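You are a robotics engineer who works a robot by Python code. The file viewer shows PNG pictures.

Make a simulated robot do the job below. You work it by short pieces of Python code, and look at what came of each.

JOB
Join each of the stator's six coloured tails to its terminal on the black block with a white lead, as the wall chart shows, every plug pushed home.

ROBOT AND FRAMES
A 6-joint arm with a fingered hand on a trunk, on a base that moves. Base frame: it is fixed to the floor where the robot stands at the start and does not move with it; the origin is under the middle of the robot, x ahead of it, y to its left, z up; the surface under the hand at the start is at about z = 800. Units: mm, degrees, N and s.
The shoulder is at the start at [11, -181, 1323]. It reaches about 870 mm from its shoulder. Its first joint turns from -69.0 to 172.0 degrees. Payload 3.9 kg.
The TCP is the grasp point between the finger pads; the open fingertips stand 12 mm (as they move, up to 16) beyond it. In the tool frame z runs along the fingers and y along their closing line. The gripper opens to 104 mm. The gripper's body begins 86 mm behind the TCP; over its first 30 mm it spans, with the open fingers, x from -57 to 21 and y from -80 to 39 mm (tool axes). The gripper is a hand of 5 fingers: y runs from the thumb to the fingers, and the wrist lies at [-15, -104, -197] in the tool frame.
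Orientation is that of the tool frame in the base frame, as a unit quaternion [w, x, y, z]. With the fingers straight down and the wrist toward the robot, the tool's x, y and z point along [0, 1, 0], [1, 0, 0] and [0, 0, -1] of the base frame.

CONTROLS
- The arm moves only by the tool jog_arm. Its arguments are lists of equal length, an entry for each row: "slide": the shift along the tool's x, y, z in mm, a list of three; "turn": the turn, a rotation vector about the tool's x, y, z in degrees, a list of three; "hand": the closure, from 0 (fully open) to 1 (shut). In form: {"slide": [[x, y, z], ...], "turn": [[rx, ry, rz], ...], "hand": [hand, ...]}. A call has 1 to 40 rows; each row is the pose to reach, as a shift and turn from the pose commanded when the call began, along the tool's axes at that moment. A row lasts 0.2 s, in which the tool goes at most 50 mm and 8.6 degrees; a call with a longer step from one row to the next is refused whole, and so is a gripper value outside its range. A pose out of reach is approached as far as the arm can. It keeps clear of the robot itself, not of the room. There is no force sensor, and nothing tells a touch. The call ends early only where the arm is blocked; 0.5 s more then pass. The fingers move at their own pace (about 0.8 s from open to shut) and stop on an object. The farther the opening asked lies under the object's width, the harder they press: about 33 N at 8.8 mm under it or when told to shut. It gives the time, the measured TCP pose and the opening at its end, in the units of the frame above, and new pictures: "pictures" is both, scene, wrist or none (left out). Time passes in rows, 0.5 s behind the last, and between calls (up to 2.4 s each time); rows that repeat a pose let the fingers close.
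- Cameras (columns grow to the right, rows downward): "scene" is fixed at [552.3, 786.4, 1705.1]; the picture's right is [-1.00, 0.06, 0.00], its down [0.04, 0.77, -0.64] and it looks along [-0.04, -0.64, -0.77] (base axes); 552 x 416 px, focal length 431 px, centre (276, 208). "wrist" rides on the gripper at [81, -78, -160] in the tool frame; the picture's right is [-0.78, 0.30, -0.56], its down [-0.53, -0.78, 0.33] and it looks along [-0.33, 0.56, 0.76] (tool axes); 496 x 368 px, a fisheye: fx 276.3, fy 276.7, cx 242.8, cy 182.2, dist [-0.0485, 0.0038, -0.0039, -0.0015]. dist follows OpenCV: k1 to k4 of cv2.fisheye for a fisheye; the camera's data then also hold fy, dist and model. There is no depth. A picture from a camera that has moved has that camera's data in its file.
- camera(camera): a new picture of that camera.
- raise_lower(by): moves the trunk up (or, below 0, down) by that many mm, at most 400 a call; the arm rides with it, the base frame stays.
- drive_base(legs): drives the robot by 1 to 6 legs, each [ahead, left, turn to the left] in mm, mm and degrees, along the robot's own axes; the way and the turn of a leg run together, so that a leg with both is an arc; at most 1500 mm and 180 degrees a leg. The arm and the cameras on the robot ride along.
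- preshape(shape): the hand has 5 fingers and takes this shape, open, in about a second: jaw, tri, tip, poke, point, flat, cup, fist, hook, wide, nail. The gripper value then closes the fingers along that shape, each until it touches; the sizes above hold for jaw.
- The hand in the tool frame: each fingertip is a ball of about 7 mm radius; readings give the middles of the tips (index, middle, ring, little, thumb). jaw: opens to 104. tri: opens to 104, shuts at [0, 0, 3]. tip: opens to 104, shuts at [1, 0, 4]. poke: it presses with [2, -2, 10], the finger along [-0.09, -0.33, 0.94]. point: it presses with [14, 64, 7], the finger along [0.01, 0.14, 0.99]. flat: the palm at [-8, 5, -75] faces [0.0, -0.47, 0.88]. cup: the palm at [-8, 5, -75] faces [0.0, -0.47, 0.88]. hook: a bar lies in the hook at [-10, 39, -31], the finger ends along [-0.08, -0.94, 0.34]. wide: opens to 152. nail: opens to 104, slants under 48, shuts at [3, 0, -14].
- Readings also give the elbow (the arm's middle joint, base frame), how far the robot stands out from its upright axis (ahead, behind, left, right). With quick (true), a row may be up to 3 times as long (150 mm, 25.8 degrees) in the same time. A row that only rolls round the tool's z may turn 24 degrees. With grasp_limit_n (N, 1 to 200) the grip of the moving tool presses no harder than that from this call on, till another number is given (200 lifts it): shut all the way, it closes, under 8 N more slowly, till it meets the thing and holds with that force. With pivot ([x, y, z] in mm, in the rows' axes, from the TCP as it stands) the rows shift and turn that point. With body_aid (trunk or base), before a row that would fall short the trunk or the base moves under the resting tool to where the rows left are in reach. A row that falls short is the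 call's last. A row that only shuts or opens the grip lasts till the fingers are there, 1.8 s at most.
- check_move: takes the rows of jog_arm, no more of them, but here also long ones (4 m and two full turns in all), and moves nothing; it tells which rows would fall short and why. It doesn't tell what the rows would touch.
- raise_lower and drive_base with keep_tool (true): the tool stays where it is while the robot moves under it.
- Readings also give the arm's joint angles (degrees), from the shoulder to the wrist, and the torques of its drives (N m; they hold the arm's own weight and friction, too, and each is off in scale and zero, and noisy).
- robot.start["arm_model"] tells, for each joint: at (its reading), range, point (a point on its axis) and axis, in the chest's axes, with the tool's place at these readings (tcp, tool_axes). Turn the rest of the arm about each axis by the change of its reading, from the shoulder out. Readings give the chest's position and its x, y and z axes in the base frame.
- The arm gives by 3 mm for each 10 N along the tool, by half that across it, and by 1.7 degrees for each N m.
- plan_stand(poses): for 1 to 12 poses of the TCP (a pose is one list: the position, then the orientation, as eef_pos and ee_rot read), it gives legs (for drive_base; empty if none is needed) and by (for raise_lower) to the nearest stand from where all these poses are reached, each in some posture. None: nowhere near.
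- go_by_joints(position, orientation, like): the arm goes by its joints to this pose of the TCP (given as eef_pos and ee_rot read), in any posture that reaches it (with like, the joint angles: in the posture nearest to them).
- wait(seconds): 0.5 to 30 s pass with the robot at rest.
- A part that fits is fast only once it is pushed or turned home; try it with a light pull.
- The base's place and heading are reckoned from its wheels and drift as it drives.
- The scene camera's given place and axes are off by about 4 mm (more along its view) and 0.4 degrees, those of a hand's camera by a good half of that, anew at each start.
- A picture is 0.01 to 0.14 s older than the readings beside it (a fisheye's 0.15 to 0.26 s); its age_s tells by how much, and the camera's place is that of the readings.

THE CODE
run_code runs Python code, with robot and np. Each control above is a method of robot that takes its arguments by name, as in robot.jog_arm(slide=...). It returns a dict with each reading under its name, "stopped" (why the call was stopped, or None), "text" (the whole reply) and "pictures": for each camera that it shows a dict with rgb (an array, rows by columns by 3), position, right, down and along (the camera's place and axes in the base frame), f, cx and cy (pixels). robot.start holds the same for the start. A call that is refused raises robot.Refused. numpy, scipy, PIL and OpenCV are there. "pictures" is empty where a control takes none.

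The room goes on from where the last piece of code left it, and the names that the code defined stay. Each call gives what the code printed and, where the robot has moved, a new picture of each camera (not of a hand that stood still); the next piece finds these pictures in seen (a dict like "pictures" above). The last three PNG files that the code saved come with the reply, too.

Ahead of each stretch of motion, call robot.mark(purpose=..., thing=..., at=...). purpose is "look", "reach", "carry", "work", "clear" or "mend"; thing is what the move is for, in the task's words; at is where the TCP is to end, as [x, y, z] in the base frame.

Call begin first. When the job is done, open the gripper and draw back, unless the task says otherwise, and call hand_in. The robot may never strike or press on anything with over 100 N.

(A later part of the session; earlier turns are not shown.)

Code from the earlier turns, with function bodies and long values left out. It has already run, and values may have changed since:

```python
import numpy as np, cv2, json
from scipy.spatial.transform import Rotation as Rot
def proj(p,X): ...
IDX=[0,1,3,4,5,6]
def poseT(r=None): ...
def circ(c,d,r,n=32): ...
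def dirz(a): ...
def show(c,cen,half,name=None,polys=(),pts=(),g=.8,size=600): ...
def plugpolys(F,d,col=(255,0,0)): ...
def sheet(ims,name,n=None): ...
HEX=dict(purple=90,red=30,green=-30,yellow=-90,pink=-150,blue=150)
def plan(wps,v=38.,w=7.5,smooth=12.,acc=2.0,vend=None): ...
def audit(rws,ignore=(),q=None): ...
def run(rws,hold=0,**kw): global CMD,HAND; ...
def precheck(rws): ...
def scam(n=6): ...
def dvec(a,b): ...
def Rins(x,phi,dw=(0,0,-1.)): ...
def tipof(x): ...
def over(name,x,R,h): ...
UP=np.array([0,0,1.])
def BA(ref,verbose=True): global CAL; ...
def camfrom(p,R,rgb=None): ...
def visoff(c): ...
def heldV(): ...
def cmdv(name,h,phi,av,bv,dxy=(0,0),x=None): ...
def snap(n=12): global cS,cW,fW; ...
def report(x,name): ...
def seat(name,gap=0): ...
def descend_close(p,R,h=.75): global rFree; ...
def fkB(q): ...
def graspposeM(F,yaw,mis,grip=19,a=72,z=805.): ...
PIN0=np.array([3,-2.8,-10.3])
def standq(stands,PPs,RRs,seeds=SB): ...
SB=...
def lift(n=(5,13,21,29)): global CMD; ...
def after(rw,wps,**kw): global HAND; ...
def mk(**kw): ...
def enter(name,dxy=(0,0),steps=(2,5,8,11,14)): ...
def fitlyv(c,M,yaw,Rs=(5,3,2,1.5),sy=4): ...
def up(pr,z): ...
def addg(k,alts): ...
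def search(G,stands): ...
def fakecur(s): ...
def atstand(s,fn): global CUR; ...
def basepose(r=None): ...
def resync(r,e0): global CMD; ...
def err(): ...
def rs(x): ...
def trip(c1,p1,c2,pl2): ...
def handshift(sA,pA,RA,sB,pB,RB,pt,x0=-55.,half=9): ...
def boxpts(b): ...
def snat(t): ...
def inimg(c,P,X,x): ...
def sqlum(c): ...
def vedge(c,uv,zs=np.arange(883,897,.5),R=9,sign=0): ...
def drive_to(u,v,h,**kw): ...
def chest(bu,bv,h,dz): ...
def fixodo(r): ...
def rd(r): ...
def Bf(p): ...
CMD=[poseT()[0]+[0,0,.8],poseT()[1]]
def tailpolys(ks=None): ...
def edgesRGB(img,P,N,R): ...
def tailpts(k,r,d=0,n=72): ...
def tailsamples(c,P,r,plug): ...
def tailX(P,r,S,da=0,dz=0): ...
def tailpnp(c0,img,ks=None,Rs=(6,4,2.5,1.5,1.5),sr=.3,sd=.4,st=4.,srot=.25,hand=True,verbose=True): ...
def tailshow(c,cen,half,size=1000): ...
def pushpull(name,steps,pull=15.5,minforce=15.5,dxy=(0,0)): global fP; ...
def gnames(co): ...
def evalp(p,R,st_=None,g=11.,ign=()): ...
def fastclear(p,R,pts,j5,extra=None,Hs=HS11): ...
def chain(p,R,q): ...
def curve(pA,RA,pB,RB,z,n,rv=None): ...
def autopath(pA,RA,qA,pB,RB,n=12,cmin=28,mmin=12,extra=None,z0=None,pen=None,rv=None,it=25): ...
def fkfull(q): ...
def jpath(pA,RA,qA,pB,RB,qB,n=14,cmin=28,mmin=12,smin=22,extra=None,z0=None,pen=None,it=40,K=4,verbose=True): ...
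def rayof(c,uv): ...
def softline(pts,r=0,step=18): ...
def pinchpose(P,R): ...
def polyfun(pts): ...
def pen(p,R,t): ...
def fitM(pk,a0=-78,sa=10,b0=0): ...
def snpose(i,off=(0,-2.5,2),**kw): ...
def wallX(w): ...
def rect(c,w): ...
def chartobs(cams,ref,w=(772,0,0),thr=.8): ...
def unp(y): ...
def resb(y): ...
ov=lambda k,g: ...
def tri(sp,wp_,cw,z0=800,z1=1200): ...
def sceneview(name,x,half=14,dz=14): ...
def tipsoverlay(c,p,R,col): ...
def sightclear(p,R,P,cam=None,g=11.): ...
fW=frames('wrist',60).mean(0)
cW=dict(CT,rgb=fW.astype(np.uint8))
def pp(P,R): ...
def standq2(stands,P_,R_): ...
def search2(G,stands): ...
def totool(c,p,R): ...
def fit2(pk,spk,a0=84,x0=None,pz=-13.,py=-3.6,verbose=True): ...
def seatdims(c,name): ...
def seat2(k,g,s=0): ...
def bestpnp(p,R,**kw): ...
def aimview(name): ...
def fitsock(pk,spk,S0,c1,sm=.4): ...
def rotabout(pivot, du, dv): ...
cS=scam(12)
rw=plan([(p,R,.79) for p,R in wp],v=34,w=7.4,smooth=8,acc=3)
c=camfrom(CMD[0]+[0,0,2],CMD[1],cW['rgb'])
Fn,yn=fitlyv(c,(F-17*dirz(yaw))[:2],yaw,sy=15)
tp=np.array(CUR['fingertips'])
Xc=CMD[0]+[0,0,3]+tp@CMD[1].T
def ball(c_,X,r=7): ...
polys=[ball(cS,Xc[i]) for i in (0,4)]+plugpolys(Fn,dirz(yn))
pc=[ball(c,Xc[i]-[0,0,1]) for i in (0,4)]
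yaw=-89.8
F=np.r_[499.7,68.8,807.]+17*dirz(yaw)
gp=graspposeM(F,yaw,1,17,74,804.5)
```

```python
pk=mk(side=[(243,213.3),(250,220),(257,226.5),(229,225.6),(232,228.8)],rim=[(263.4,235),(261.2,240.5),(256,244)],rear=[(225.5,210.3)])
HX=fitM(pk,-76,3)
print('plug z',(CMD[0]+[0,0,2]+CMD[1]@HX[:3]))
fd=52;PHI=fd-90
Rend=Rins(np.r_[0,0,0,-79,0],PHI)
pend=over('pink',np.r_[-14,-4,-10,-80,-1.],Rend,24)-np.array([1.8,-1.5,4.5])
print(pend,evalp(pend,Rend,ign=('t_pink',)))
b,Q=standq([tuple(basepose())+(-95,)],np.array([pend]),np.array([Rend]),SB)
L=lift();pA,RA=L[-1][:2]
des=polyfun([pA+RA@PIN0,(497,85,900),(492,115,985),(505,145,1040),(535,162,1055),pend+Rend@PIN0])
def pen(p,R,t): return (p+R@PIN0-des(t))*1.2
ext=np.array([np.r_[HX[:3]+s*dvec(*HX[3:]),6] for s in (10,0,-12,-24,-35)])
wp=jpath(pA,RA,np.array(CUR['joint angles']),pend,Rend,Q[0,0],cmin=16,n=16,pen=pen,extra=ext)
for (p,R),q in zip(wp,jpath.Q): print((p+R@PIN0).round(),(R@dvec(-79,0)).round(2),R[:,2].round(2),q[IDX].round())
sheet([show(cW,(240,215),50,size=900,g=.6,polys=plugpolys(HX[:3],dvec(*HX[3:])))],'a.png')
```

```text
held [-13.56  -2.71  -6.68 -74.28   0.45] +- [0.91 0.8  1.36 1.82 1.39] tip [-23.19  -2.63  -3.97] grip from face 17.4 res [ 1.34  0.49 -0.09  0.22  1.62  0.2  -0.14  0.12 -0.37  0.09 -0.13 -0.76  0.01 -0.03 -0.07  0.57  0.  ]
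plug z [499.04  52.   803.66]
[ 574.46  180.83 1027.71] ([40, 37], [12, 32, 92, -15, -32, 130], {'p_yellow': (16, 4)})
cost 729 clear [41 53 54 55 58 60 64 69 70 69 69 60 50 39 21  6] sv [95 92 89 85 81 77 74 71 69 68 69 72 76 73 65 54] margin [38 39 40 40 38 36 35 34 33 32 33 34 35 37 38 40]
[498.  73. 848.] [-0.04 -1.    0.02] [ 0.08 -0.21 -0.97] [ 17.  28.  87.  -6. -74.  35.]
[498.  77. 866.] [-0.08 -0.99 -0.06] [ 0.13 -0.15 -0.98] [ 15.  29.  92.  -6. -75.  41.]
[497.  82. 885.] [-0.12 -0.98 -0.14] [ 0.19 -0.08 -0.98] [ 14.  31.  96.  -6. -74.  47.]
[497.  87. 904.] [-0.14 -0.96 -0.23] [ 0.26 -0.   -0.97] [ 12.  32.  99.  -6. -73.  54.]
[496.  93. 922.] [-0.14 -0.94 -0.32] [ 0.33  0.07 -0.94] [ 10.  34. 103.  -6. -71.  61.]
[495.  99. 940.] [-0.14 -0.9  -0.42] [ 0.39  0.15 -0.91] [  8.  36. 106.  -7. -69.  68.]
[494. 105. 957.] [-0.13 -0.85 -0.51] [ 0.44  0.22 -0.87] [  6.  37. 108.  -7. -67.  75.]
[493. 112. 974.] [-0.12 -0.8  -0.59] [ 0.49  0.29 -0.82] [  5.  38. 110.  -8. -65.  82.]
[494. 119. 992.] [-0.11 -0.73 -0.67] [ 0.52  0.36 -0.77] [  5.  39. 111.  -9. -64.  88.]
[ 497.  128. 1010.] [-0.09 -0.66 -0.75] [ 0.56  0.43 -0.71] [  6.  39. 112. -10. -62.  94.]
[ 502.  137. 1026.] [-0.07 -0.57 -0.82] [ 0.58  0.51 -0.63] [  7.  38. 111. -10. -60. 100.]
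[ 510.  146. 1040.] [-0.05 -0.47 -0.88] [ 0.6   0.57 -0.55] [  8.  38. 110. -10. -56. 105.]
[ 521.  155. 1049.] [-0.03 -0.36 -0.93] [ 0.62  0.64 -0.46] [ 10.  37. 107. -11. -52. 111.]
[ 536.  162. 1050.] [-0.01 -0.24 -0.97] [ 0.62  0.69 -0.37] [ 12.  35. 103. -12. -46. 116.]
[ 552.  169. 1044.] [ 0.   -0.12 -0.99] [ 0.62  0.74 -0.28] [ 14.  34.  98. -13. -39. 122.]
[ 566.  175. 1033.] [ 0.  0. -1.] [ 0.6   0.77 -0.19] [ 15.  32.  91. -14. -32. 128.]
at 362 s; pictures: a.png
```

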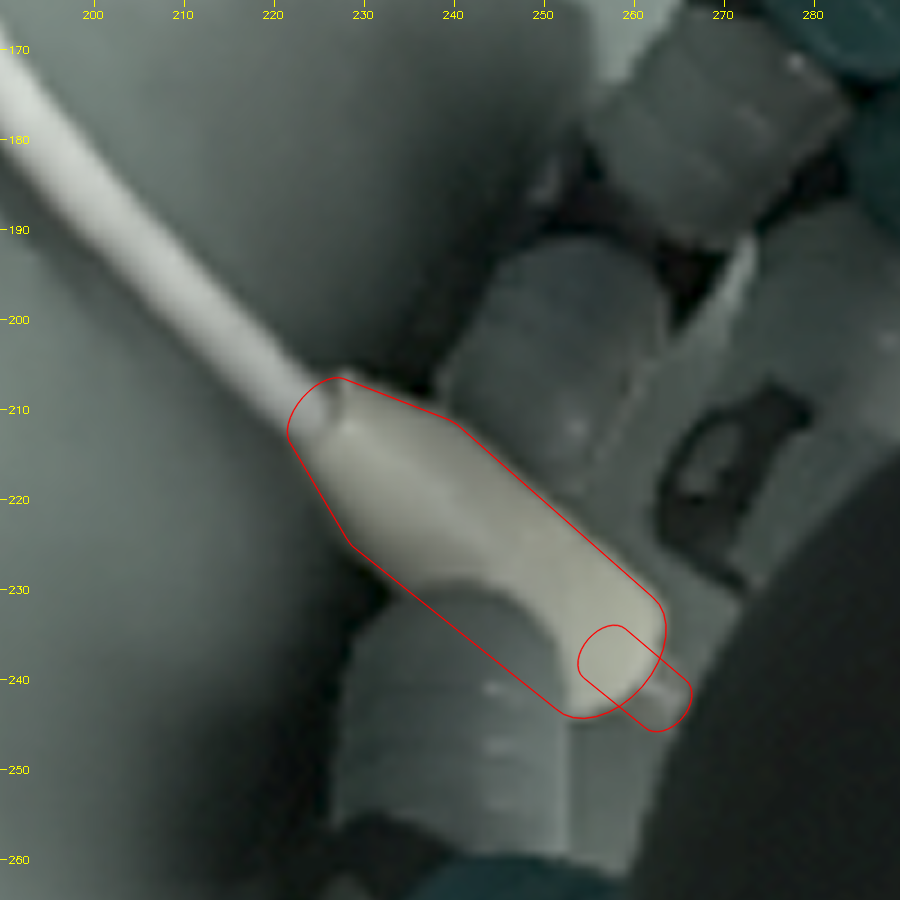

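```python
fd=46;PHI=fd-90
Rend=Rins(np.r_[0,0,0,-79,0],PHI)
pend=over('pink',np.r_[-13,-4,-10,-80,-1.],Rend,24)-np.array([1.8,-1.5,4.5])
print(pend,evalp(pend,Rend,ign=('t_pink',)))
b,Q=standq([tuple(basepose())+(-95,)],np.array([pend]),np.array([Rend]),SB)
des=polyfun([pA+RA@PIN0,(497,85,900),(494,115,980),(507,145,1030),(535,162,1045),pend+Rend@PIN0])
wp=jpath(pA,RA,np.array(CUR['joint angles']),pend,Rend,Q[0,0],cmin=12,n=16,pen=pen,extra=ext)
rw=after(L,[(p,R,1.) for p,R in wp],v=30,w=7,smooth=8,acc=2.5)
audit(rw);precheck(rw)
print(np.array([p+R@tipof(HX) for p,R,h in rw]).round())
```

```text
[ 575.04  179.49 1026.73] ([37, 41], [13, 29, 91, -24, -37, 135], {'p_yellow': (19, 2)})
cost 542 clear [40 53 55 57 59 60 62 66 67 67 65 57 45 33 21  9] sv [95 93 90 87 84 82 79 77 77 77 78 80 78 73 65 56] margin [38 39 40 41 39 38 38 36 35 34 35 36 38 40 39 38]
22 rows; joint margins [ 72.06  35.78  34.44 140.41  40.45  38.28] end q [ 16.69  28.26  90.54 -23.59 -36.61 133.72] | near: {'table': (1.5, 'row0', 's0'), 'p_yellow': (18.6, 'row21', 's2'), 't_pink': (24.4, 'row21', 's42')}
check: every row is in reach
[[ 499.   42.  807.]
 [ 499.   42.  815.]
 [ 499.   42.  823.]
 [ 499.   42.  831.]
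 [ 499.   43.  836.]
 [ 497.   46.  847.]
 [ 495.   51.  864.]
 [ 494.   56.  881.]
 [ 493.   62.  896.]
 [ 492.   68.  911.]
 [ 492.   75.  925.]
 [ 491.   83.  939.]
 [ 492.   92.  953.]
 [ 493.  102.  968.]
 [ 497.  113.  982.]
 [ 503.  125.  996.]
 [ 511.  136. 1006.]
 [ 523.  147. 1013.]
 [ 537.  157. 1015.]
 [ 554.  167. 1011.]
 [ 564.  173. 1006.]
 [ 567.  175. 1005.]]
at 362 s; pictures: scene, wrist
```

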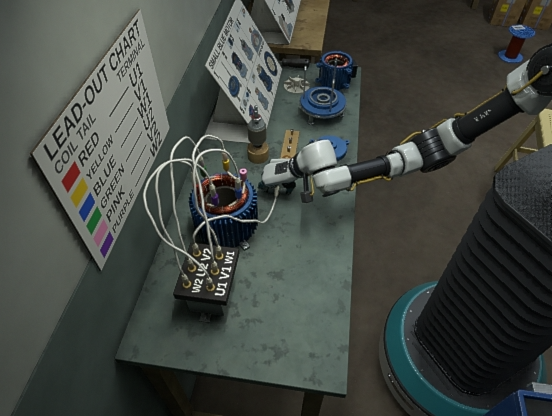

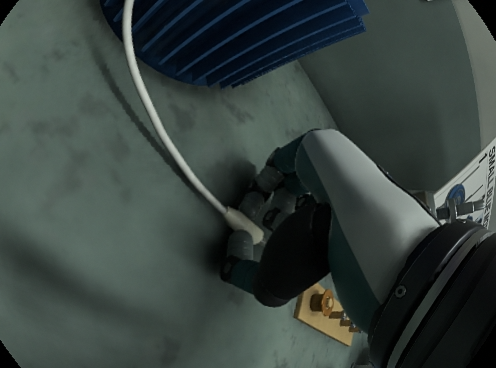

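```python
robot.mark(purpose='carry',thing="V2's white lead to the pink tail",at=Bf(pend))
run(rw[:4],grasp_limit_n=5)
if CUR['opening']>5 if 'opening' in CUR else True:
    run(rw[4:],grasp_limit_n=18)
snap(40);cS=scam(20)
sheet([show(cW,(255,225),60,size=900,g=.6),show(cS,proj(cS,CAL['pts']['pink']+[0,0,25]),22,size=900,g=.7)],'a.png')
```

```text
t 363.1 T [504.95  64.77 823.7 ] gap 7.2 q [ 19.3  26.6  83.3  -7.3 -74.6  28.8] stop None
   meas-cmd [3.09 1.51 3.1 ] rot [-0.14 -0.11 -0.29] tips [3.1, 9.2, -13.7] [2.0, -13.4, -15.8] tau [12.44  9.8   7.68 -1.16  0.23 -0.04]
t 367.3 T [ 576.73  179.34 1029.8 ] gap 6.5 q [ 17.4  27.8  90.8 -23.6 -37.2 132.6] stop None
   meas-cmd [ 1.69 -0.16  3.07] rot [-0.29 -0.19  0.1 ] tips [4.3, 8.6, -14.0] [1.3, -12.0, -16.1] tau [12.78  9.45  7.4  -1.16  0.62 -0.06]
at 367 s; pictures: scene, wrist, a.png
```

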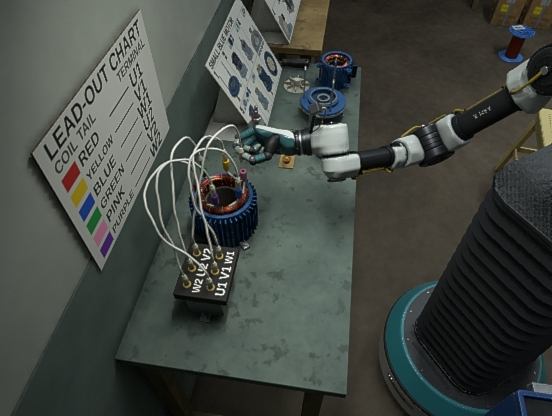

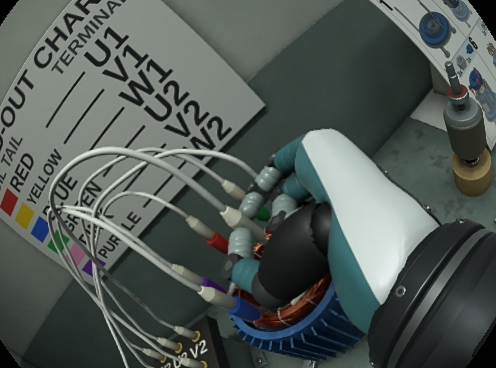

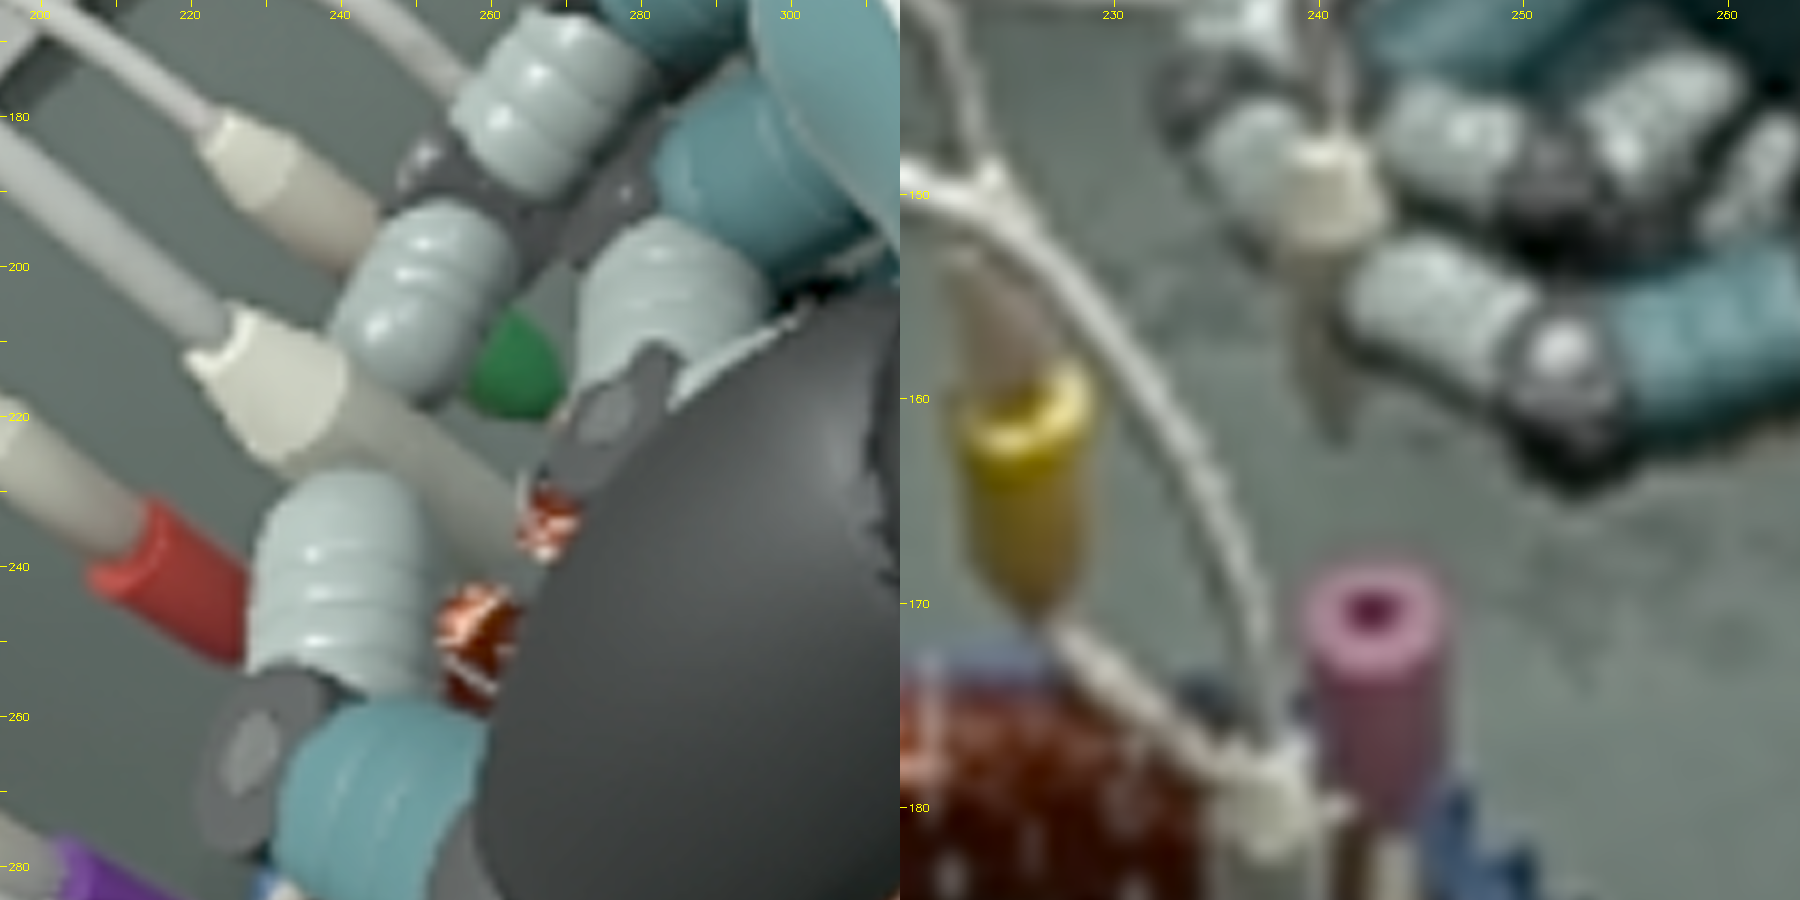

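```python
pm,Rm=poseT()
c0=camfrom(pm+[-1,-2,2],Rm,cW['rgb'])
polys=lambda:sum([seat(k,1.8) for k in ('blue','purple','red','green')],[])+[(circ(CAL['pts'][k],UP,7.9),(0,255,0)) for k in HEX]
c1=bestpnp(pm+[-1,-2,2],Rm,ks=['red','purple','blue'],hand=False)
sheet([show(c0,(225,255),75,size=900,g=.7,polys=polys()),show(c1,(225,255),75,size=900,g=.7,polys=polys(),pts=[(e,(0,255,255)) for e in tailpnp.E])],'a.png')
```

```text
0 36 [ 1.46 -2.16  3.63]
-1.5 36 [ 1.86 -1.87  3.05]
1.5 93 [ 2.68 -4.69  6.4 ]
-3 37 [ 2.25 -1.79  2.44]
tails [ 1.9  -2.47 -0.15 -0.06 -0.02 -0.17] r 7.91 {'red': (array([0.01, 0.11, 0.01]), 37), 'purple': (array([-0.07,  0.11, -0.  ]), 13), 'blue': (array([-0.02, -0.12, -0.  ]), 33)} rms 0.27 sd [1.06 0.78 1.07]
at 367 s; pictures: a.png
```

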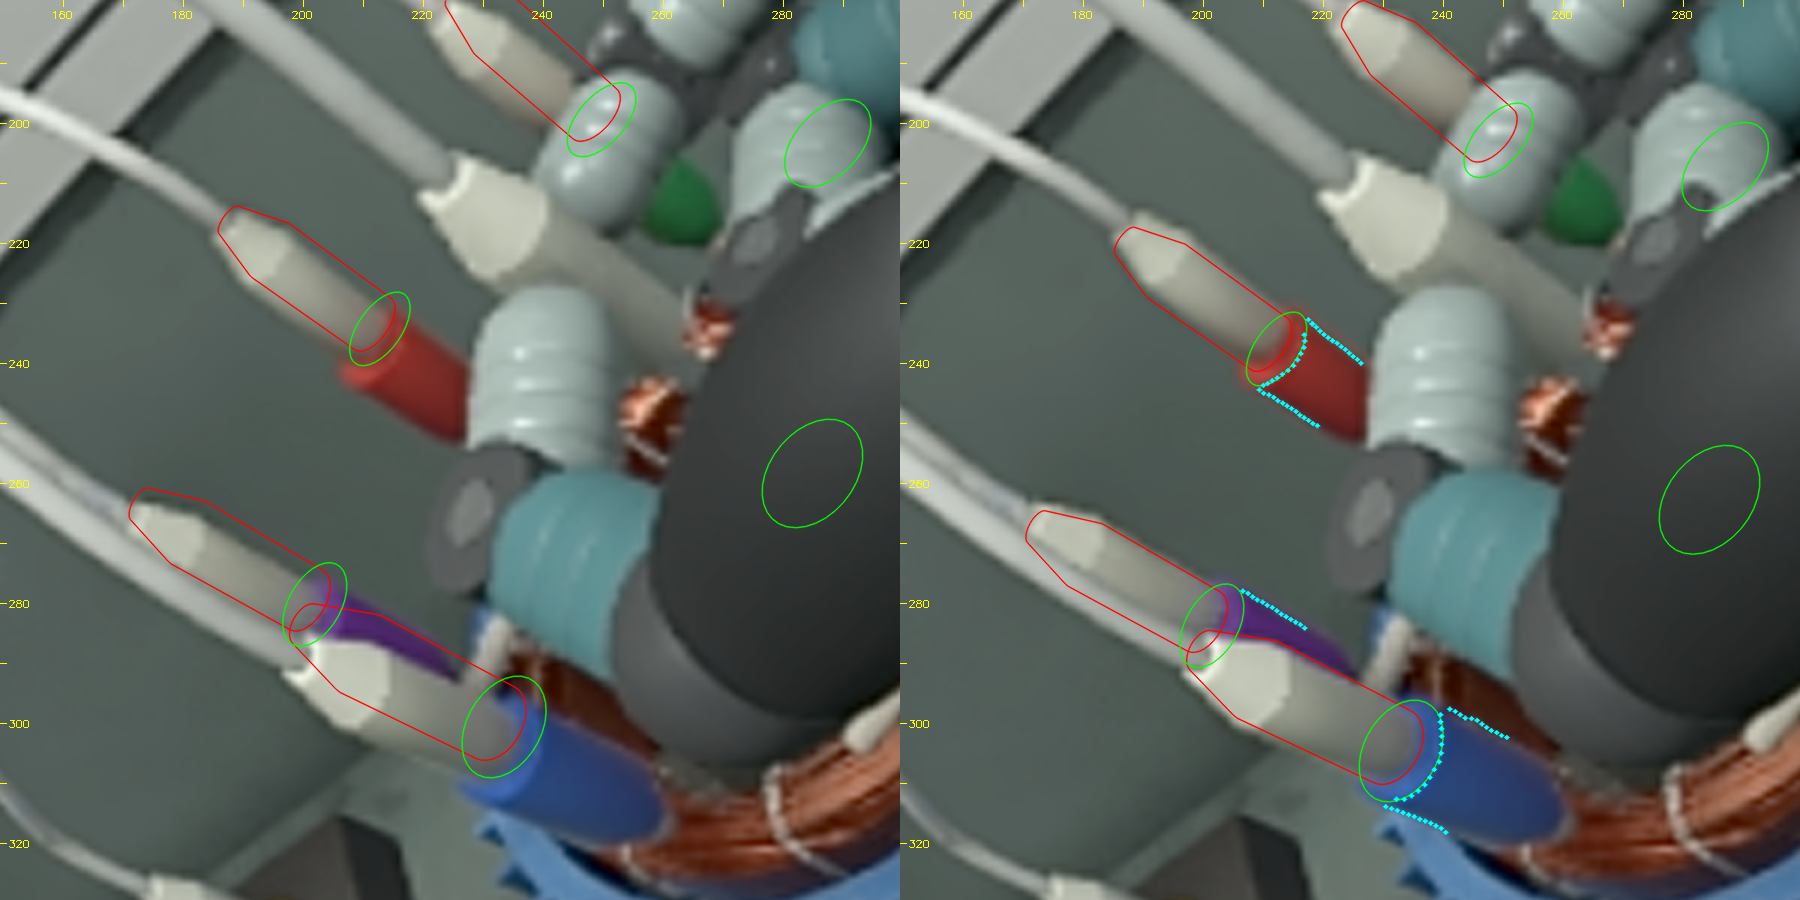

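```python
OFF=visoff(c1);print(OFF[0],Rot.from_matrix(OFF[1]).as_rotvec(degrees=True))
cS=scam(40)
def strc(c,lo,hi): return dict(c,rgb=np.clip((c['rgb'].astype(float)-lo)/(hi-lo)*255,0,255).astype(np.uint8))
sheet([show(strc(cW,50,190),(244,224),28,size=900,g=1),show(strc(cS,50,170),(241,159),16,size=900,g=1)],'a.png')
```

```text
[ 2.68 -4.69  6.4 ] [-0.35 -0.21 -0.06]
at 367 s; pictures: a.png
```

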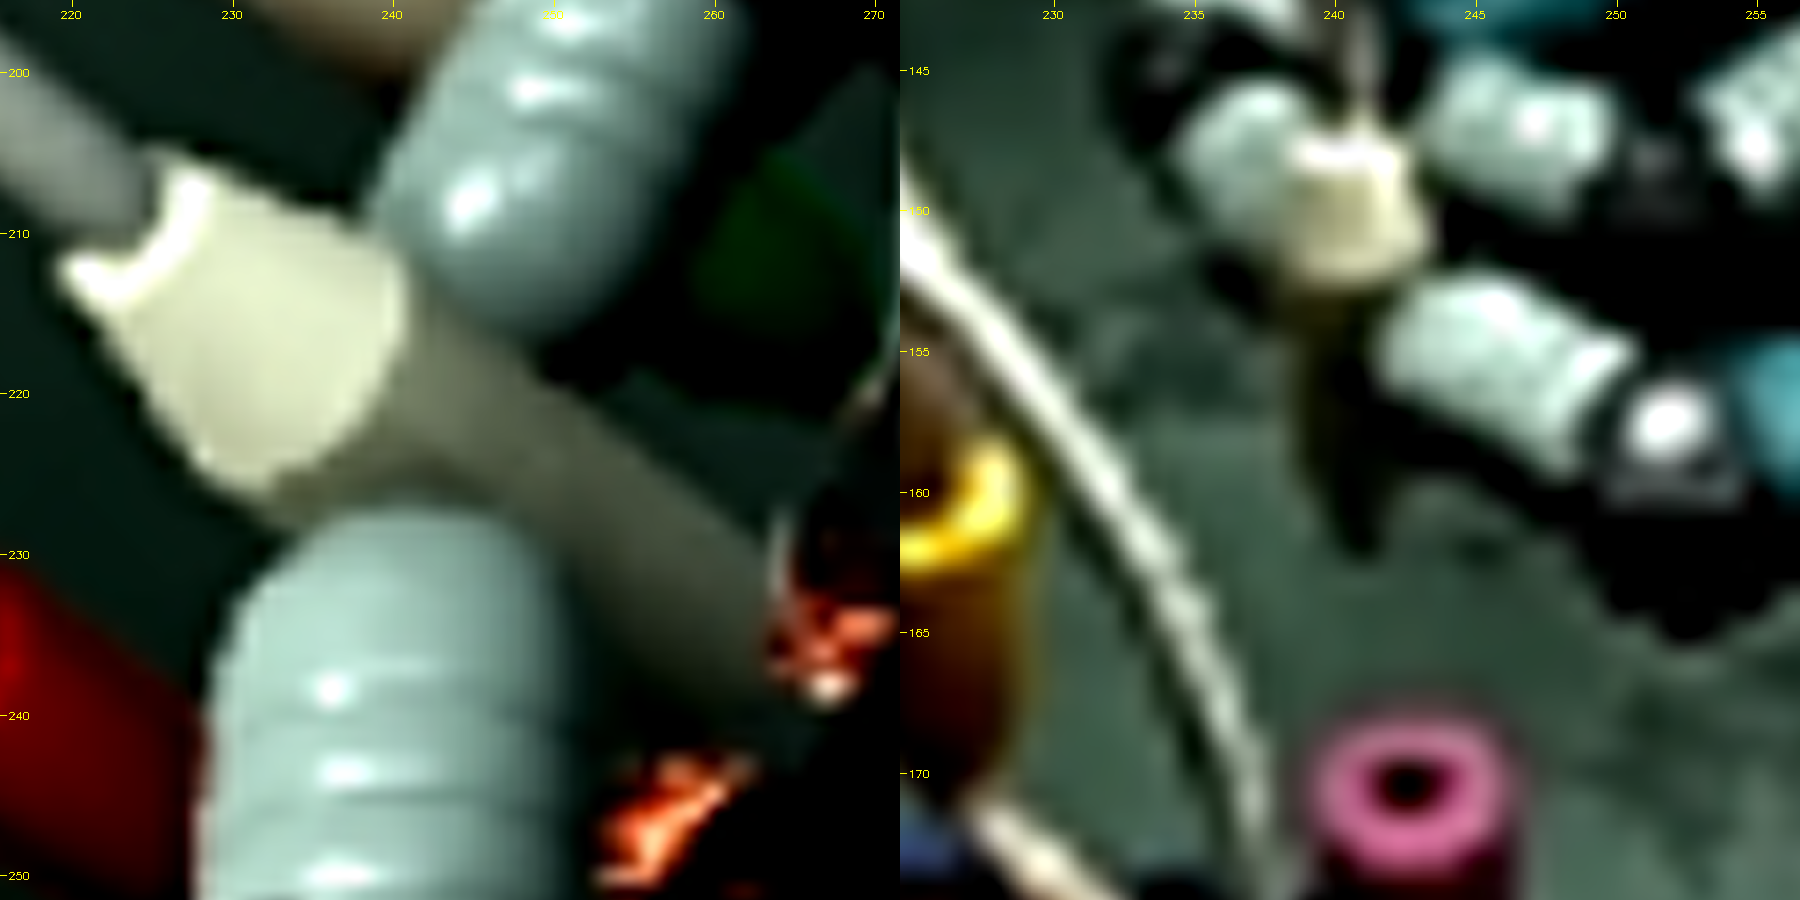

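```python
print('socket proj',proj(cS,CAL['pts']['pink']),'seen (242.6,170.4)')
pk=mk(side=[(244,214.3),(249,218.6),(256,224),(262,228.8),(230,226.3),(233,228.7)],rim2=[(241,214),(239.3,219.5),(236,223.5),(232,225.8)],rim=[(263.3,234)],rear=[(223.3,208.9)])
spk=dict(rear=[(240.7,147.2)],axis=[(240.65,150.8),(240.8,161)],side=[(238.1,154),(238.4,158)],tip=[(240.9,161.7)])
xa=fit2(pk,spk,a0=-80,pz=-12);report(xa,'pink')
xb=fitM(pk,-79,6);report(xb,'pink')
sheet([show(cW,(244,224),28,size=640,g=.7,polys=plugpolys(xa[:3],dvec(*xa[3:])))]+sceneview('pink',xa,half=16,dz=25),'a.png')
```

```text
socket proj [242.61 170.39] seen (242.6,170.4)
held [-12.42  -2.82  -8.98 -75.91   1.94] +- [0.39 0.28 0.35 0.93 0.77] tip [-22.11  -2.48  -6.55] grip from face 16.2 res [ 0.41 -0.07  0.36  0.37  0.01  0.37 -0.35 -0.17 -0.22 -0.4   1.58  0.44  1.04  0.1  -0.77 -0.28  0.28  0.12 -0.58 -0.46 -0.43 -0.16 -0.38 -0.32 -0.03 -0.09
  0.51  0.02]
tip - socket [ 3.43 -3.17 26.29] lean [3.75 0.52]
held [-12.81  -1.64  -7.24 -74.77   3.1 ] +- [0.95 0.82 1.35 1.36 1.03] tip [-22.44  -1.1   -4.61] grip from face 16.6 res [ 0.54 -0.06  0.2   0.06  0.18  0.63 -0.47 -0.02 -0.   -0.33  0.17  0.56  1.27 -0.39 -0.89  0.02 -0.02 -0.07  0.71  0.03]
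tip - socket [ 5.71 -2.81 25.61] lean [5.37 0.53]
at 367 s; pictures: a.png
```

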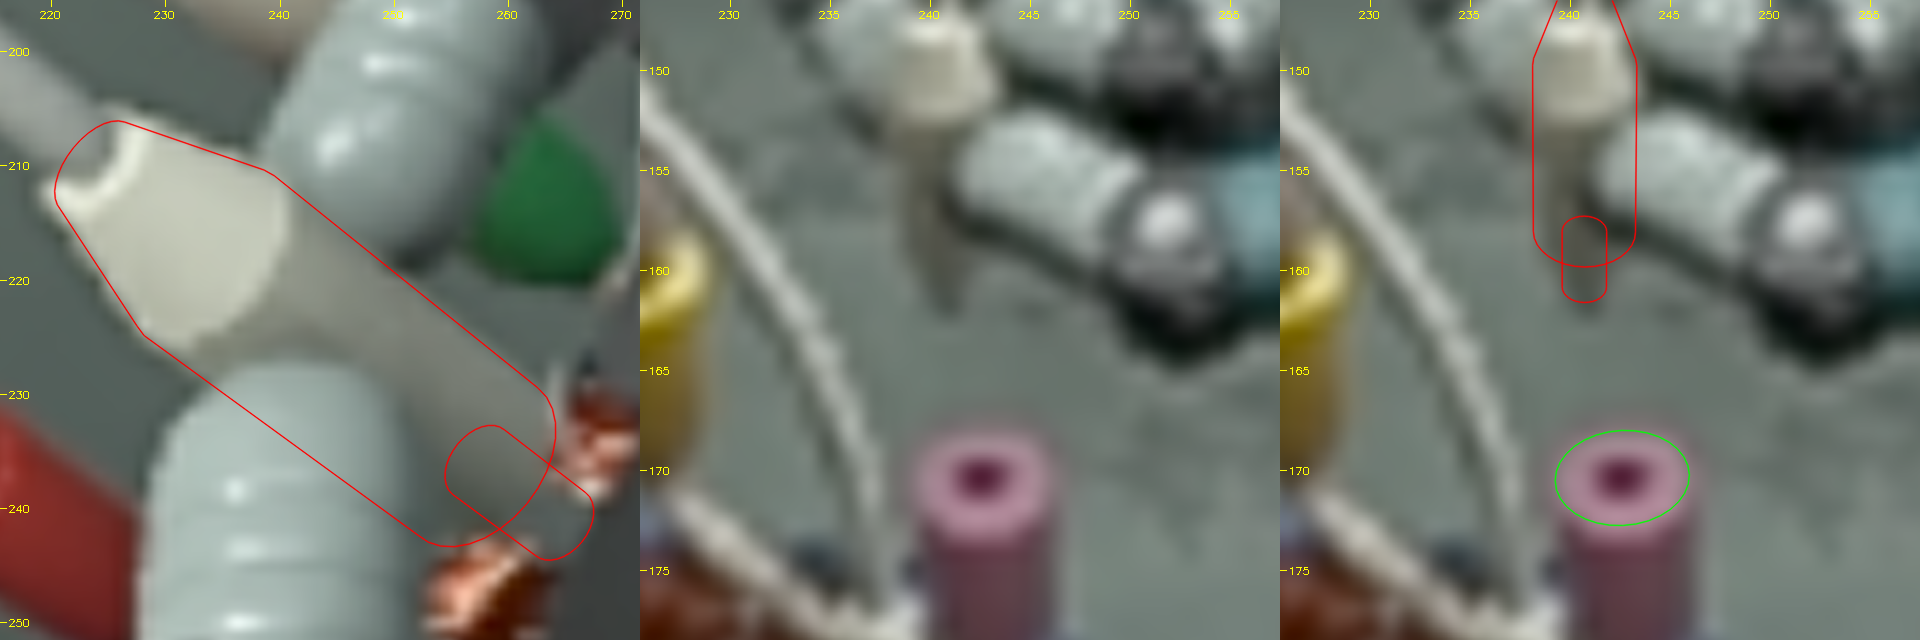

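```python
spk2={k:[(a,b+.3) for a,b in v] for k,v in spk.items()}
HX=fit2(pk,spk2,a0=-80,pz=-12);report(HX,'pink')
p1,R1_=cmdv('pink',3.5,PHI,HX[3]-.3,HX[4]-.3)
print(p1-CMD[0],evalp(p1+OFF[0]-[0,0,14],R1_,ign=('t_pink',)))
p0=CMD[0].copy()
rw=plan([(np.r_[p1[:2],p0[2]-11],R1_,1.),(p1,R1_,1.)],v=9,w=3,smooth=3,acc=1.5)
audit(rw,ignore=('t_pink',))
robot.mark(purpose='carry',thing="V2's white lead to the pink tail",at=Bf(p1))
run(rw,grasp_limit_n=18);rB=CUR
snap(40);cS=scam(40)
pm,Rm=poseT();c1=bestpnp(pm+[1,-4.5,3.3],Rm,ks=['red','purple','blue'],hand=False);OFF=visoff(c1);report(HX,'pink')
sheet([show(c1,(244,235),45,size=640,g=.7,polys=heldV()+polys())]+sceneview('pink',HX,half=14,dz=14),'a.png')
```

```text
held [-12.56  -2.82  -8.91 -76.1    1.76] +- [0.4  0.28 0.35 0.95 0.79] tip [-22.26  -2.51  -6.51] grip from face 16.3 res [ 0.44 -0.02  0.43  0.46  0.01  0.37 -0.28 -0.11 -0.16 -0.35  1.74  0.48  1.05 -0.08 -1.32 -0.1   0.26  0.03 -0.61 -0.44 -1.03 -0.18 -0.34 -0.32 -0.03 -0.09
  0.49  0.02]
tip - socket [ 3.42 -3.14 26.14] lean [3.49 0.51]
[ -2.34   3.33 -23.21] ([37, 40], [12, 28, 89, -23, -36, 134], {'p_yellow': (16, 4), 't_yellow': (19, 2)})
5 rows; joint margins [ 82.4   36.76  52.76 141.44  76.02  39.4 ] end q [ 16.4   26.9   89.84 -21.6  -37.72 131.28] | near: {'p_yellow': (18.5, 'row0', 's4')}
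t 368.6 T [ 575.04  184.31 1005.  ] gap 6.4 q [ 17.2  26.5  90.  -21.3 -38.6 130.1] stop None
   meas-cmd [2.34 1.48 1.48] rot [-0.1   0.02 -0.08] tips [4.3, 8.6, -14.0] [2.6, -13.2, -15.5] tau [12.03  9.12  7.42 -0.95  0.56 -0.09]
0 89 [ 4.18 -4.95  3.98]
-1.5 89 [ 4.56 -4.71  3.53]
1.5 89 [ 3.77 -5.23  4.46]
-3 90 [ 3.97 -5.11 -0.12]
tails [ 0.58 -2.03 -1.86 -0.06  0.05 -0.15] r 7.91 {'red': (array([0.05, 0.09, 0.02]), 36), 'purple': (array([-0.1 ,  0.18,  0.  ]), 13), 'blue': (array([ 0.03, -0.18, -0.  ]), 33)} rms 0.28 sd [1.06 0.74 0.96]
tip - socket [ 1.18 -0.32 -2.99] lean [0.14 0.19]
at 369 s; pictures: scene, wrist, a.png
```

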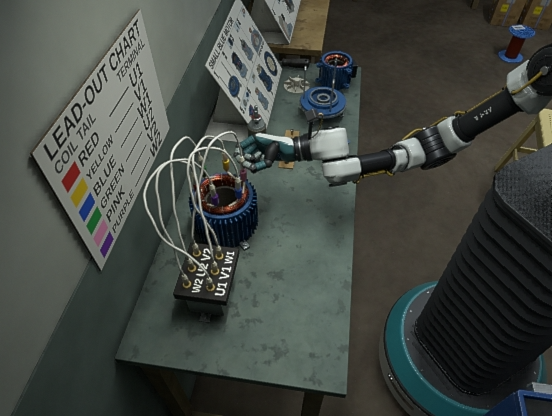

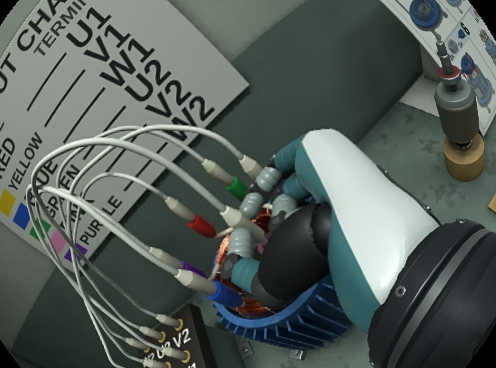

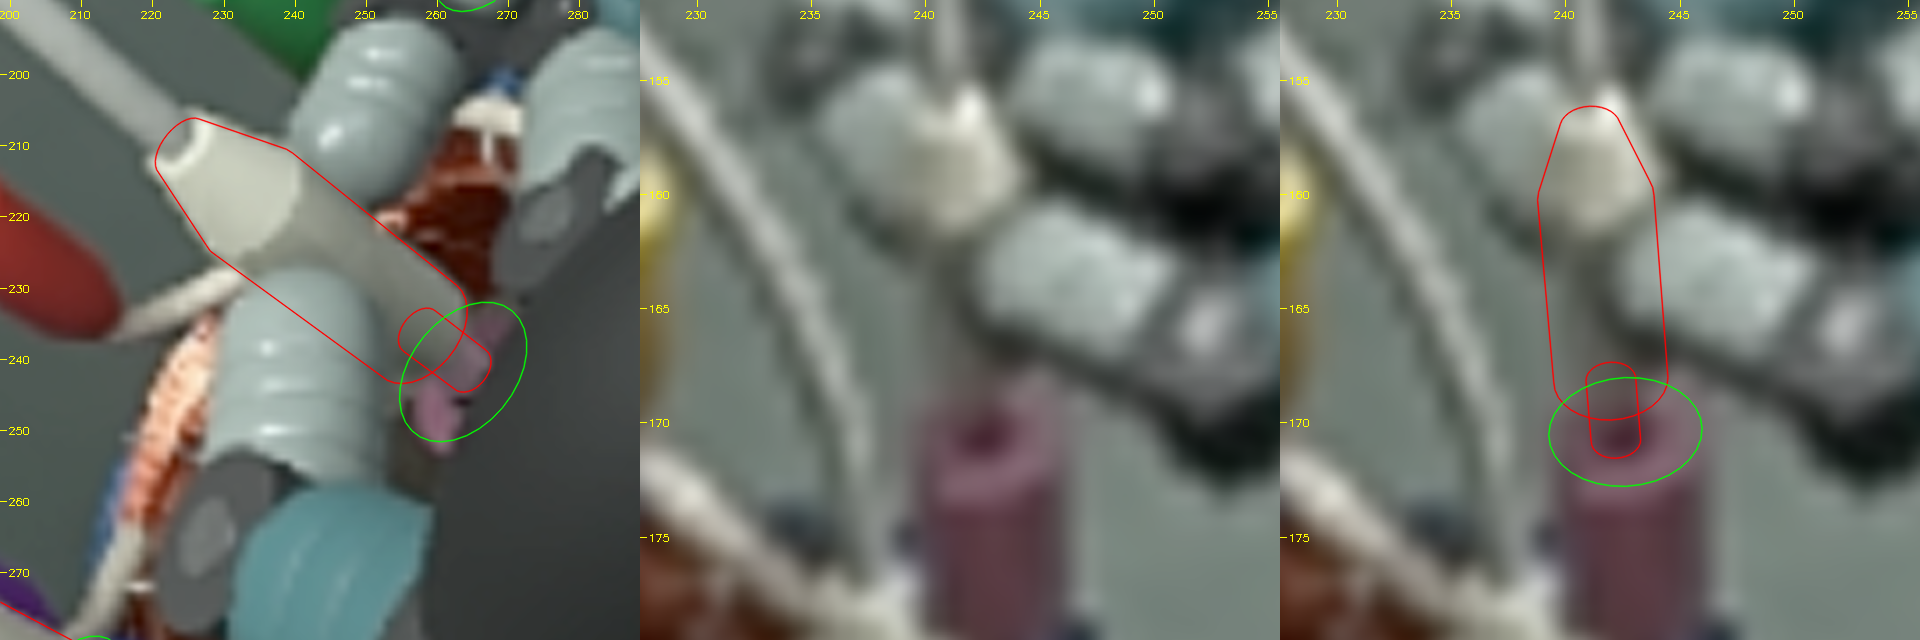

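```python
c1=tailpnp(camfrom(CMD[0]+[4,-5,4.5],CMD[1],cW['rgb']),fW,ks=['red','purple','blue','green'],Rs=(2,1.5,1.5,1.5),sr=.1,st=2.,hand=False)
OFF=visoff(c1);print(OFF[0]);report(HX,'pink')
sheet([show(c1,(215,250),80,size=900,g=.7,polys=polys(),pts=[(e,(0,255,255)) for e in tailpnp.E]),show(strc(c1,20,170),(258,238),20,size=900,g=.8,polys=heldV()+polys()+[(circ(CAL['pts']['pink'],UP,3),(0,255,0))])],'a.png')
sheet([show(strc(cS,40,170),(242,165),12,size=900,g=1),show(strc(cS,40,170),(242,165),12,size=900,g=1,polys=heldV()+[(circ(CAL['pts']['pink'],UP,3),(0,255,0))])],'b.png')
```

```text
tails [-0.08 -0.29 -0.44  0.02  0.06 -0.16] r 7.83 {'red': (array([ 0.03,  0.02, -0.  ]), 33), 'purple': (array([-0.11,  0.19,  0.  ]), 14), 'blue': (array([-0.  , -0.24, -0.02]), 34), 'green': (array([0.09, 0.04, 0.03]), 38)} rms 0.23 sd [0.84 0.6  0.76]
[ 3.96 -5.3   4.07]
tip - socket [ 1.18 -0.47  1.18] lean [0.15 0.38]
at 369 s; pictures: a.png, b.png
```

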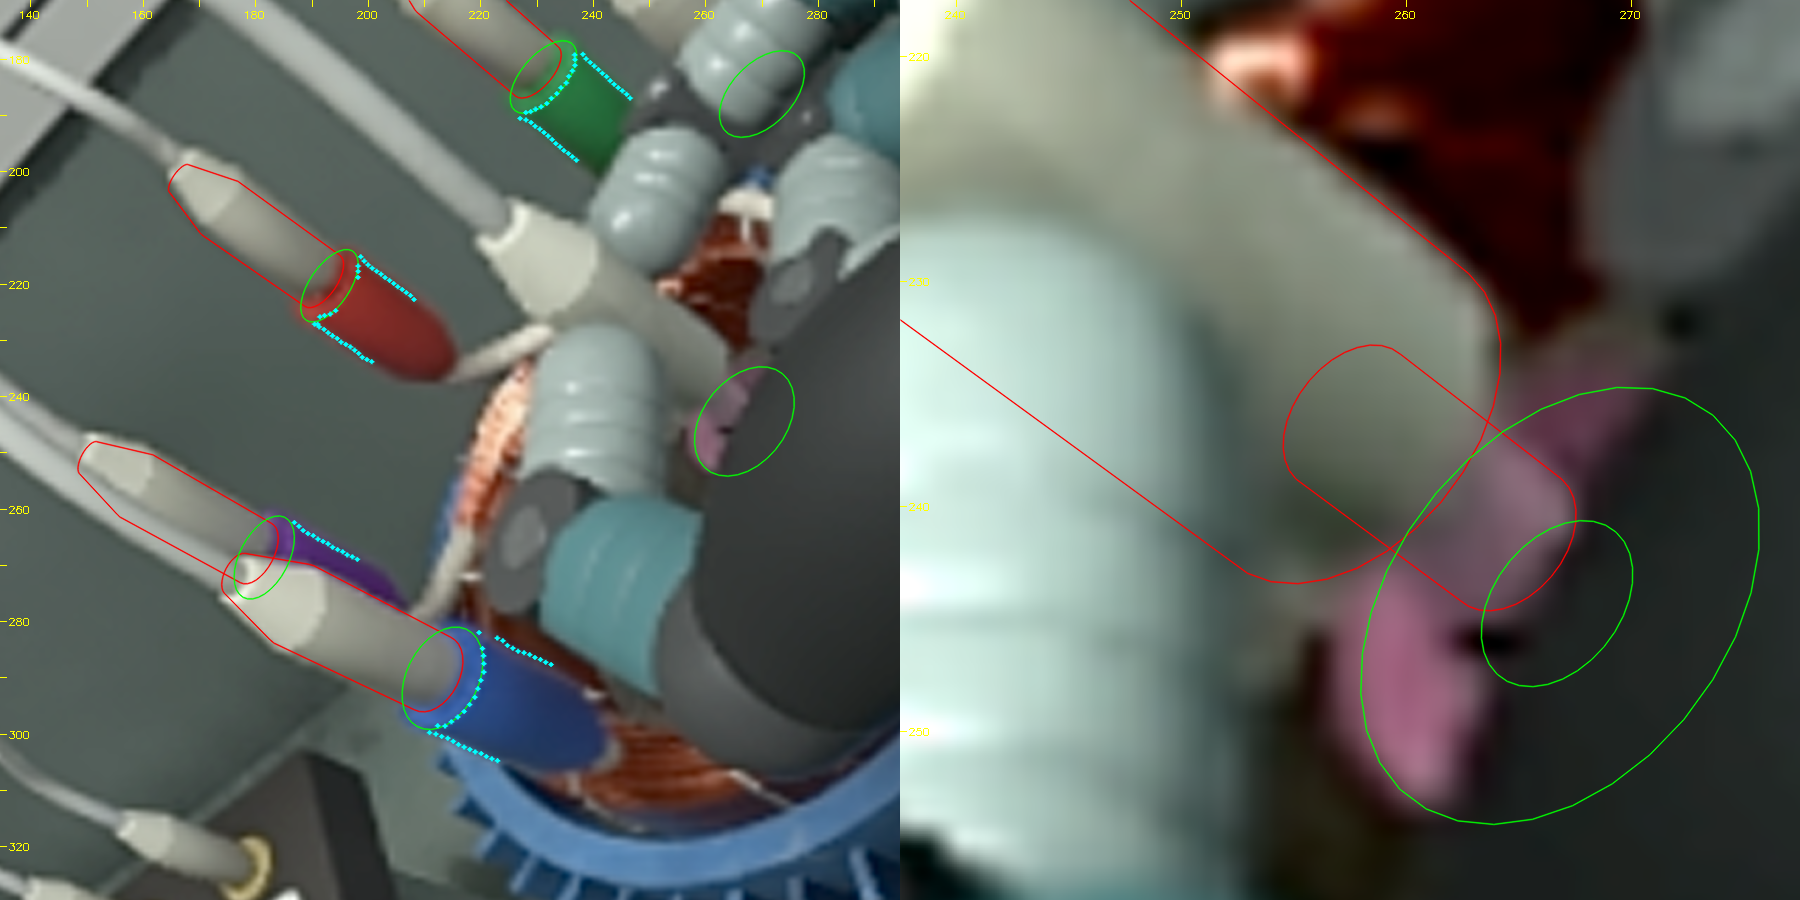

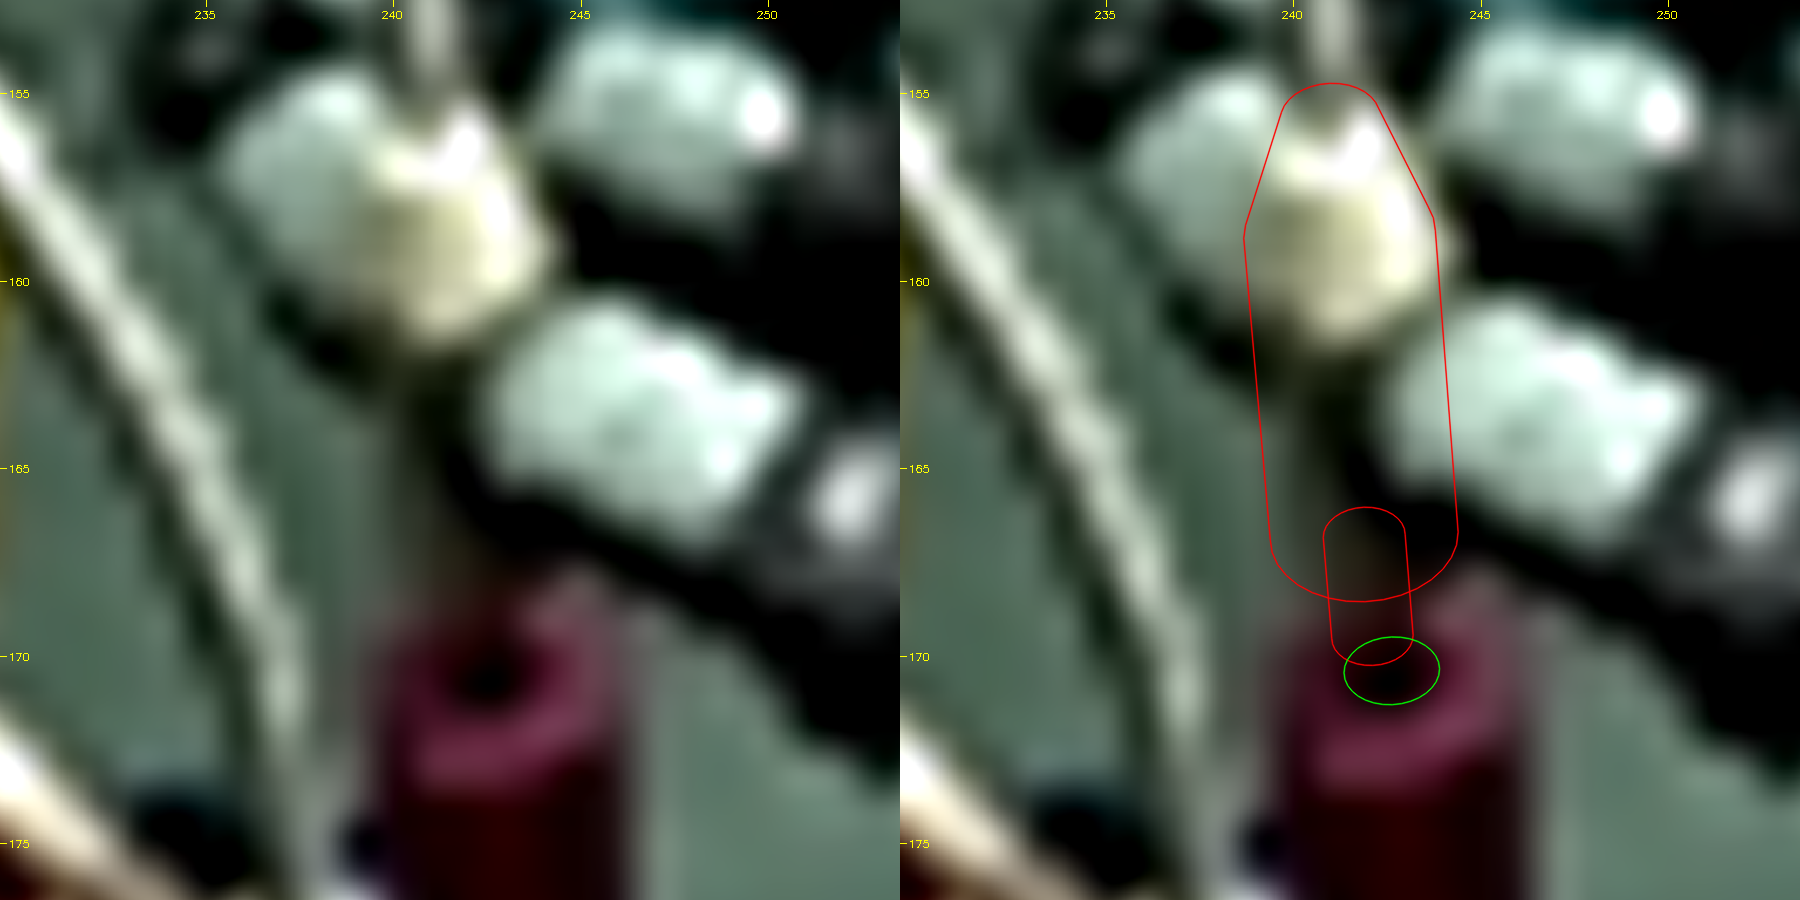

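```python
tv,f=enter('pink',(-0.8,0.5),(1,3.5,6.5,9,11))
snap(40);cS=scam(40)
pm,Rm=poseT()
c1=tailpnp(camfrom(pm+[1.6,-6.5,2.6],Rm,cW['rgb']),fW,ks=['red','purple','blue','green'],Rs=(2.5,1.5,1.5,1.5),sr=.1,st=2.,hand=False)
OFF=visoff(c1);print(OFF[0]);report(HX,'pink')
sp=plugpolys(CAL['pts']['pink']+[0,0,6],-UP)+[(circ(CAL['pts']['pink'],UP,7.9),(0,255,0))]
sheet([show(strc(c1,20,190),(245,225),30,size=900,g=.8,polys=sp),show(strc(cS,40,170),(242,165),12,size=900,g=1,polys=sp)],'a.png')
```

```text
t 370.0 T [ 575.18  184.64 1000.8 ] gap 5.4 q [ 16.8  25.9  88.9 -23.2 -36.9 131.5] stop None
   meas-cmd [3.28 1.31 8.28] rot [-0.03 -0.41  0.07] tips [3.7, 9.8, -13.2] [3.2, -11.5, -16.1] tau [ 6.59  5.15  4.38 -0.19 -0.4  -0.34]
travel 4.2000000000000455 force (7.6, array([ 4.11, -1.05,  8.03]))
tails [-1.34  0.69 -0.78 -0.04  0.05 -0.06] r 7.85 {'red': (array([0.05, 0.09, 0.03]), 37), 'purple': (array([-0.03,  0.05,  0.  ]), 11), 'blue': (array([ 0.02, -0.17, -0.01]), 35), 'green': (array([ 0.01,  0.01, -0.01]), 35)} rms 0.23 sd [0.85 0.59 0.74]
[ 3.55 -4.52 10.08]
tip - socket [ 0.13  0.75 -3.88] lean [0.58 0.29]
at 370 s; pictures: scene, wrist, a.png
```

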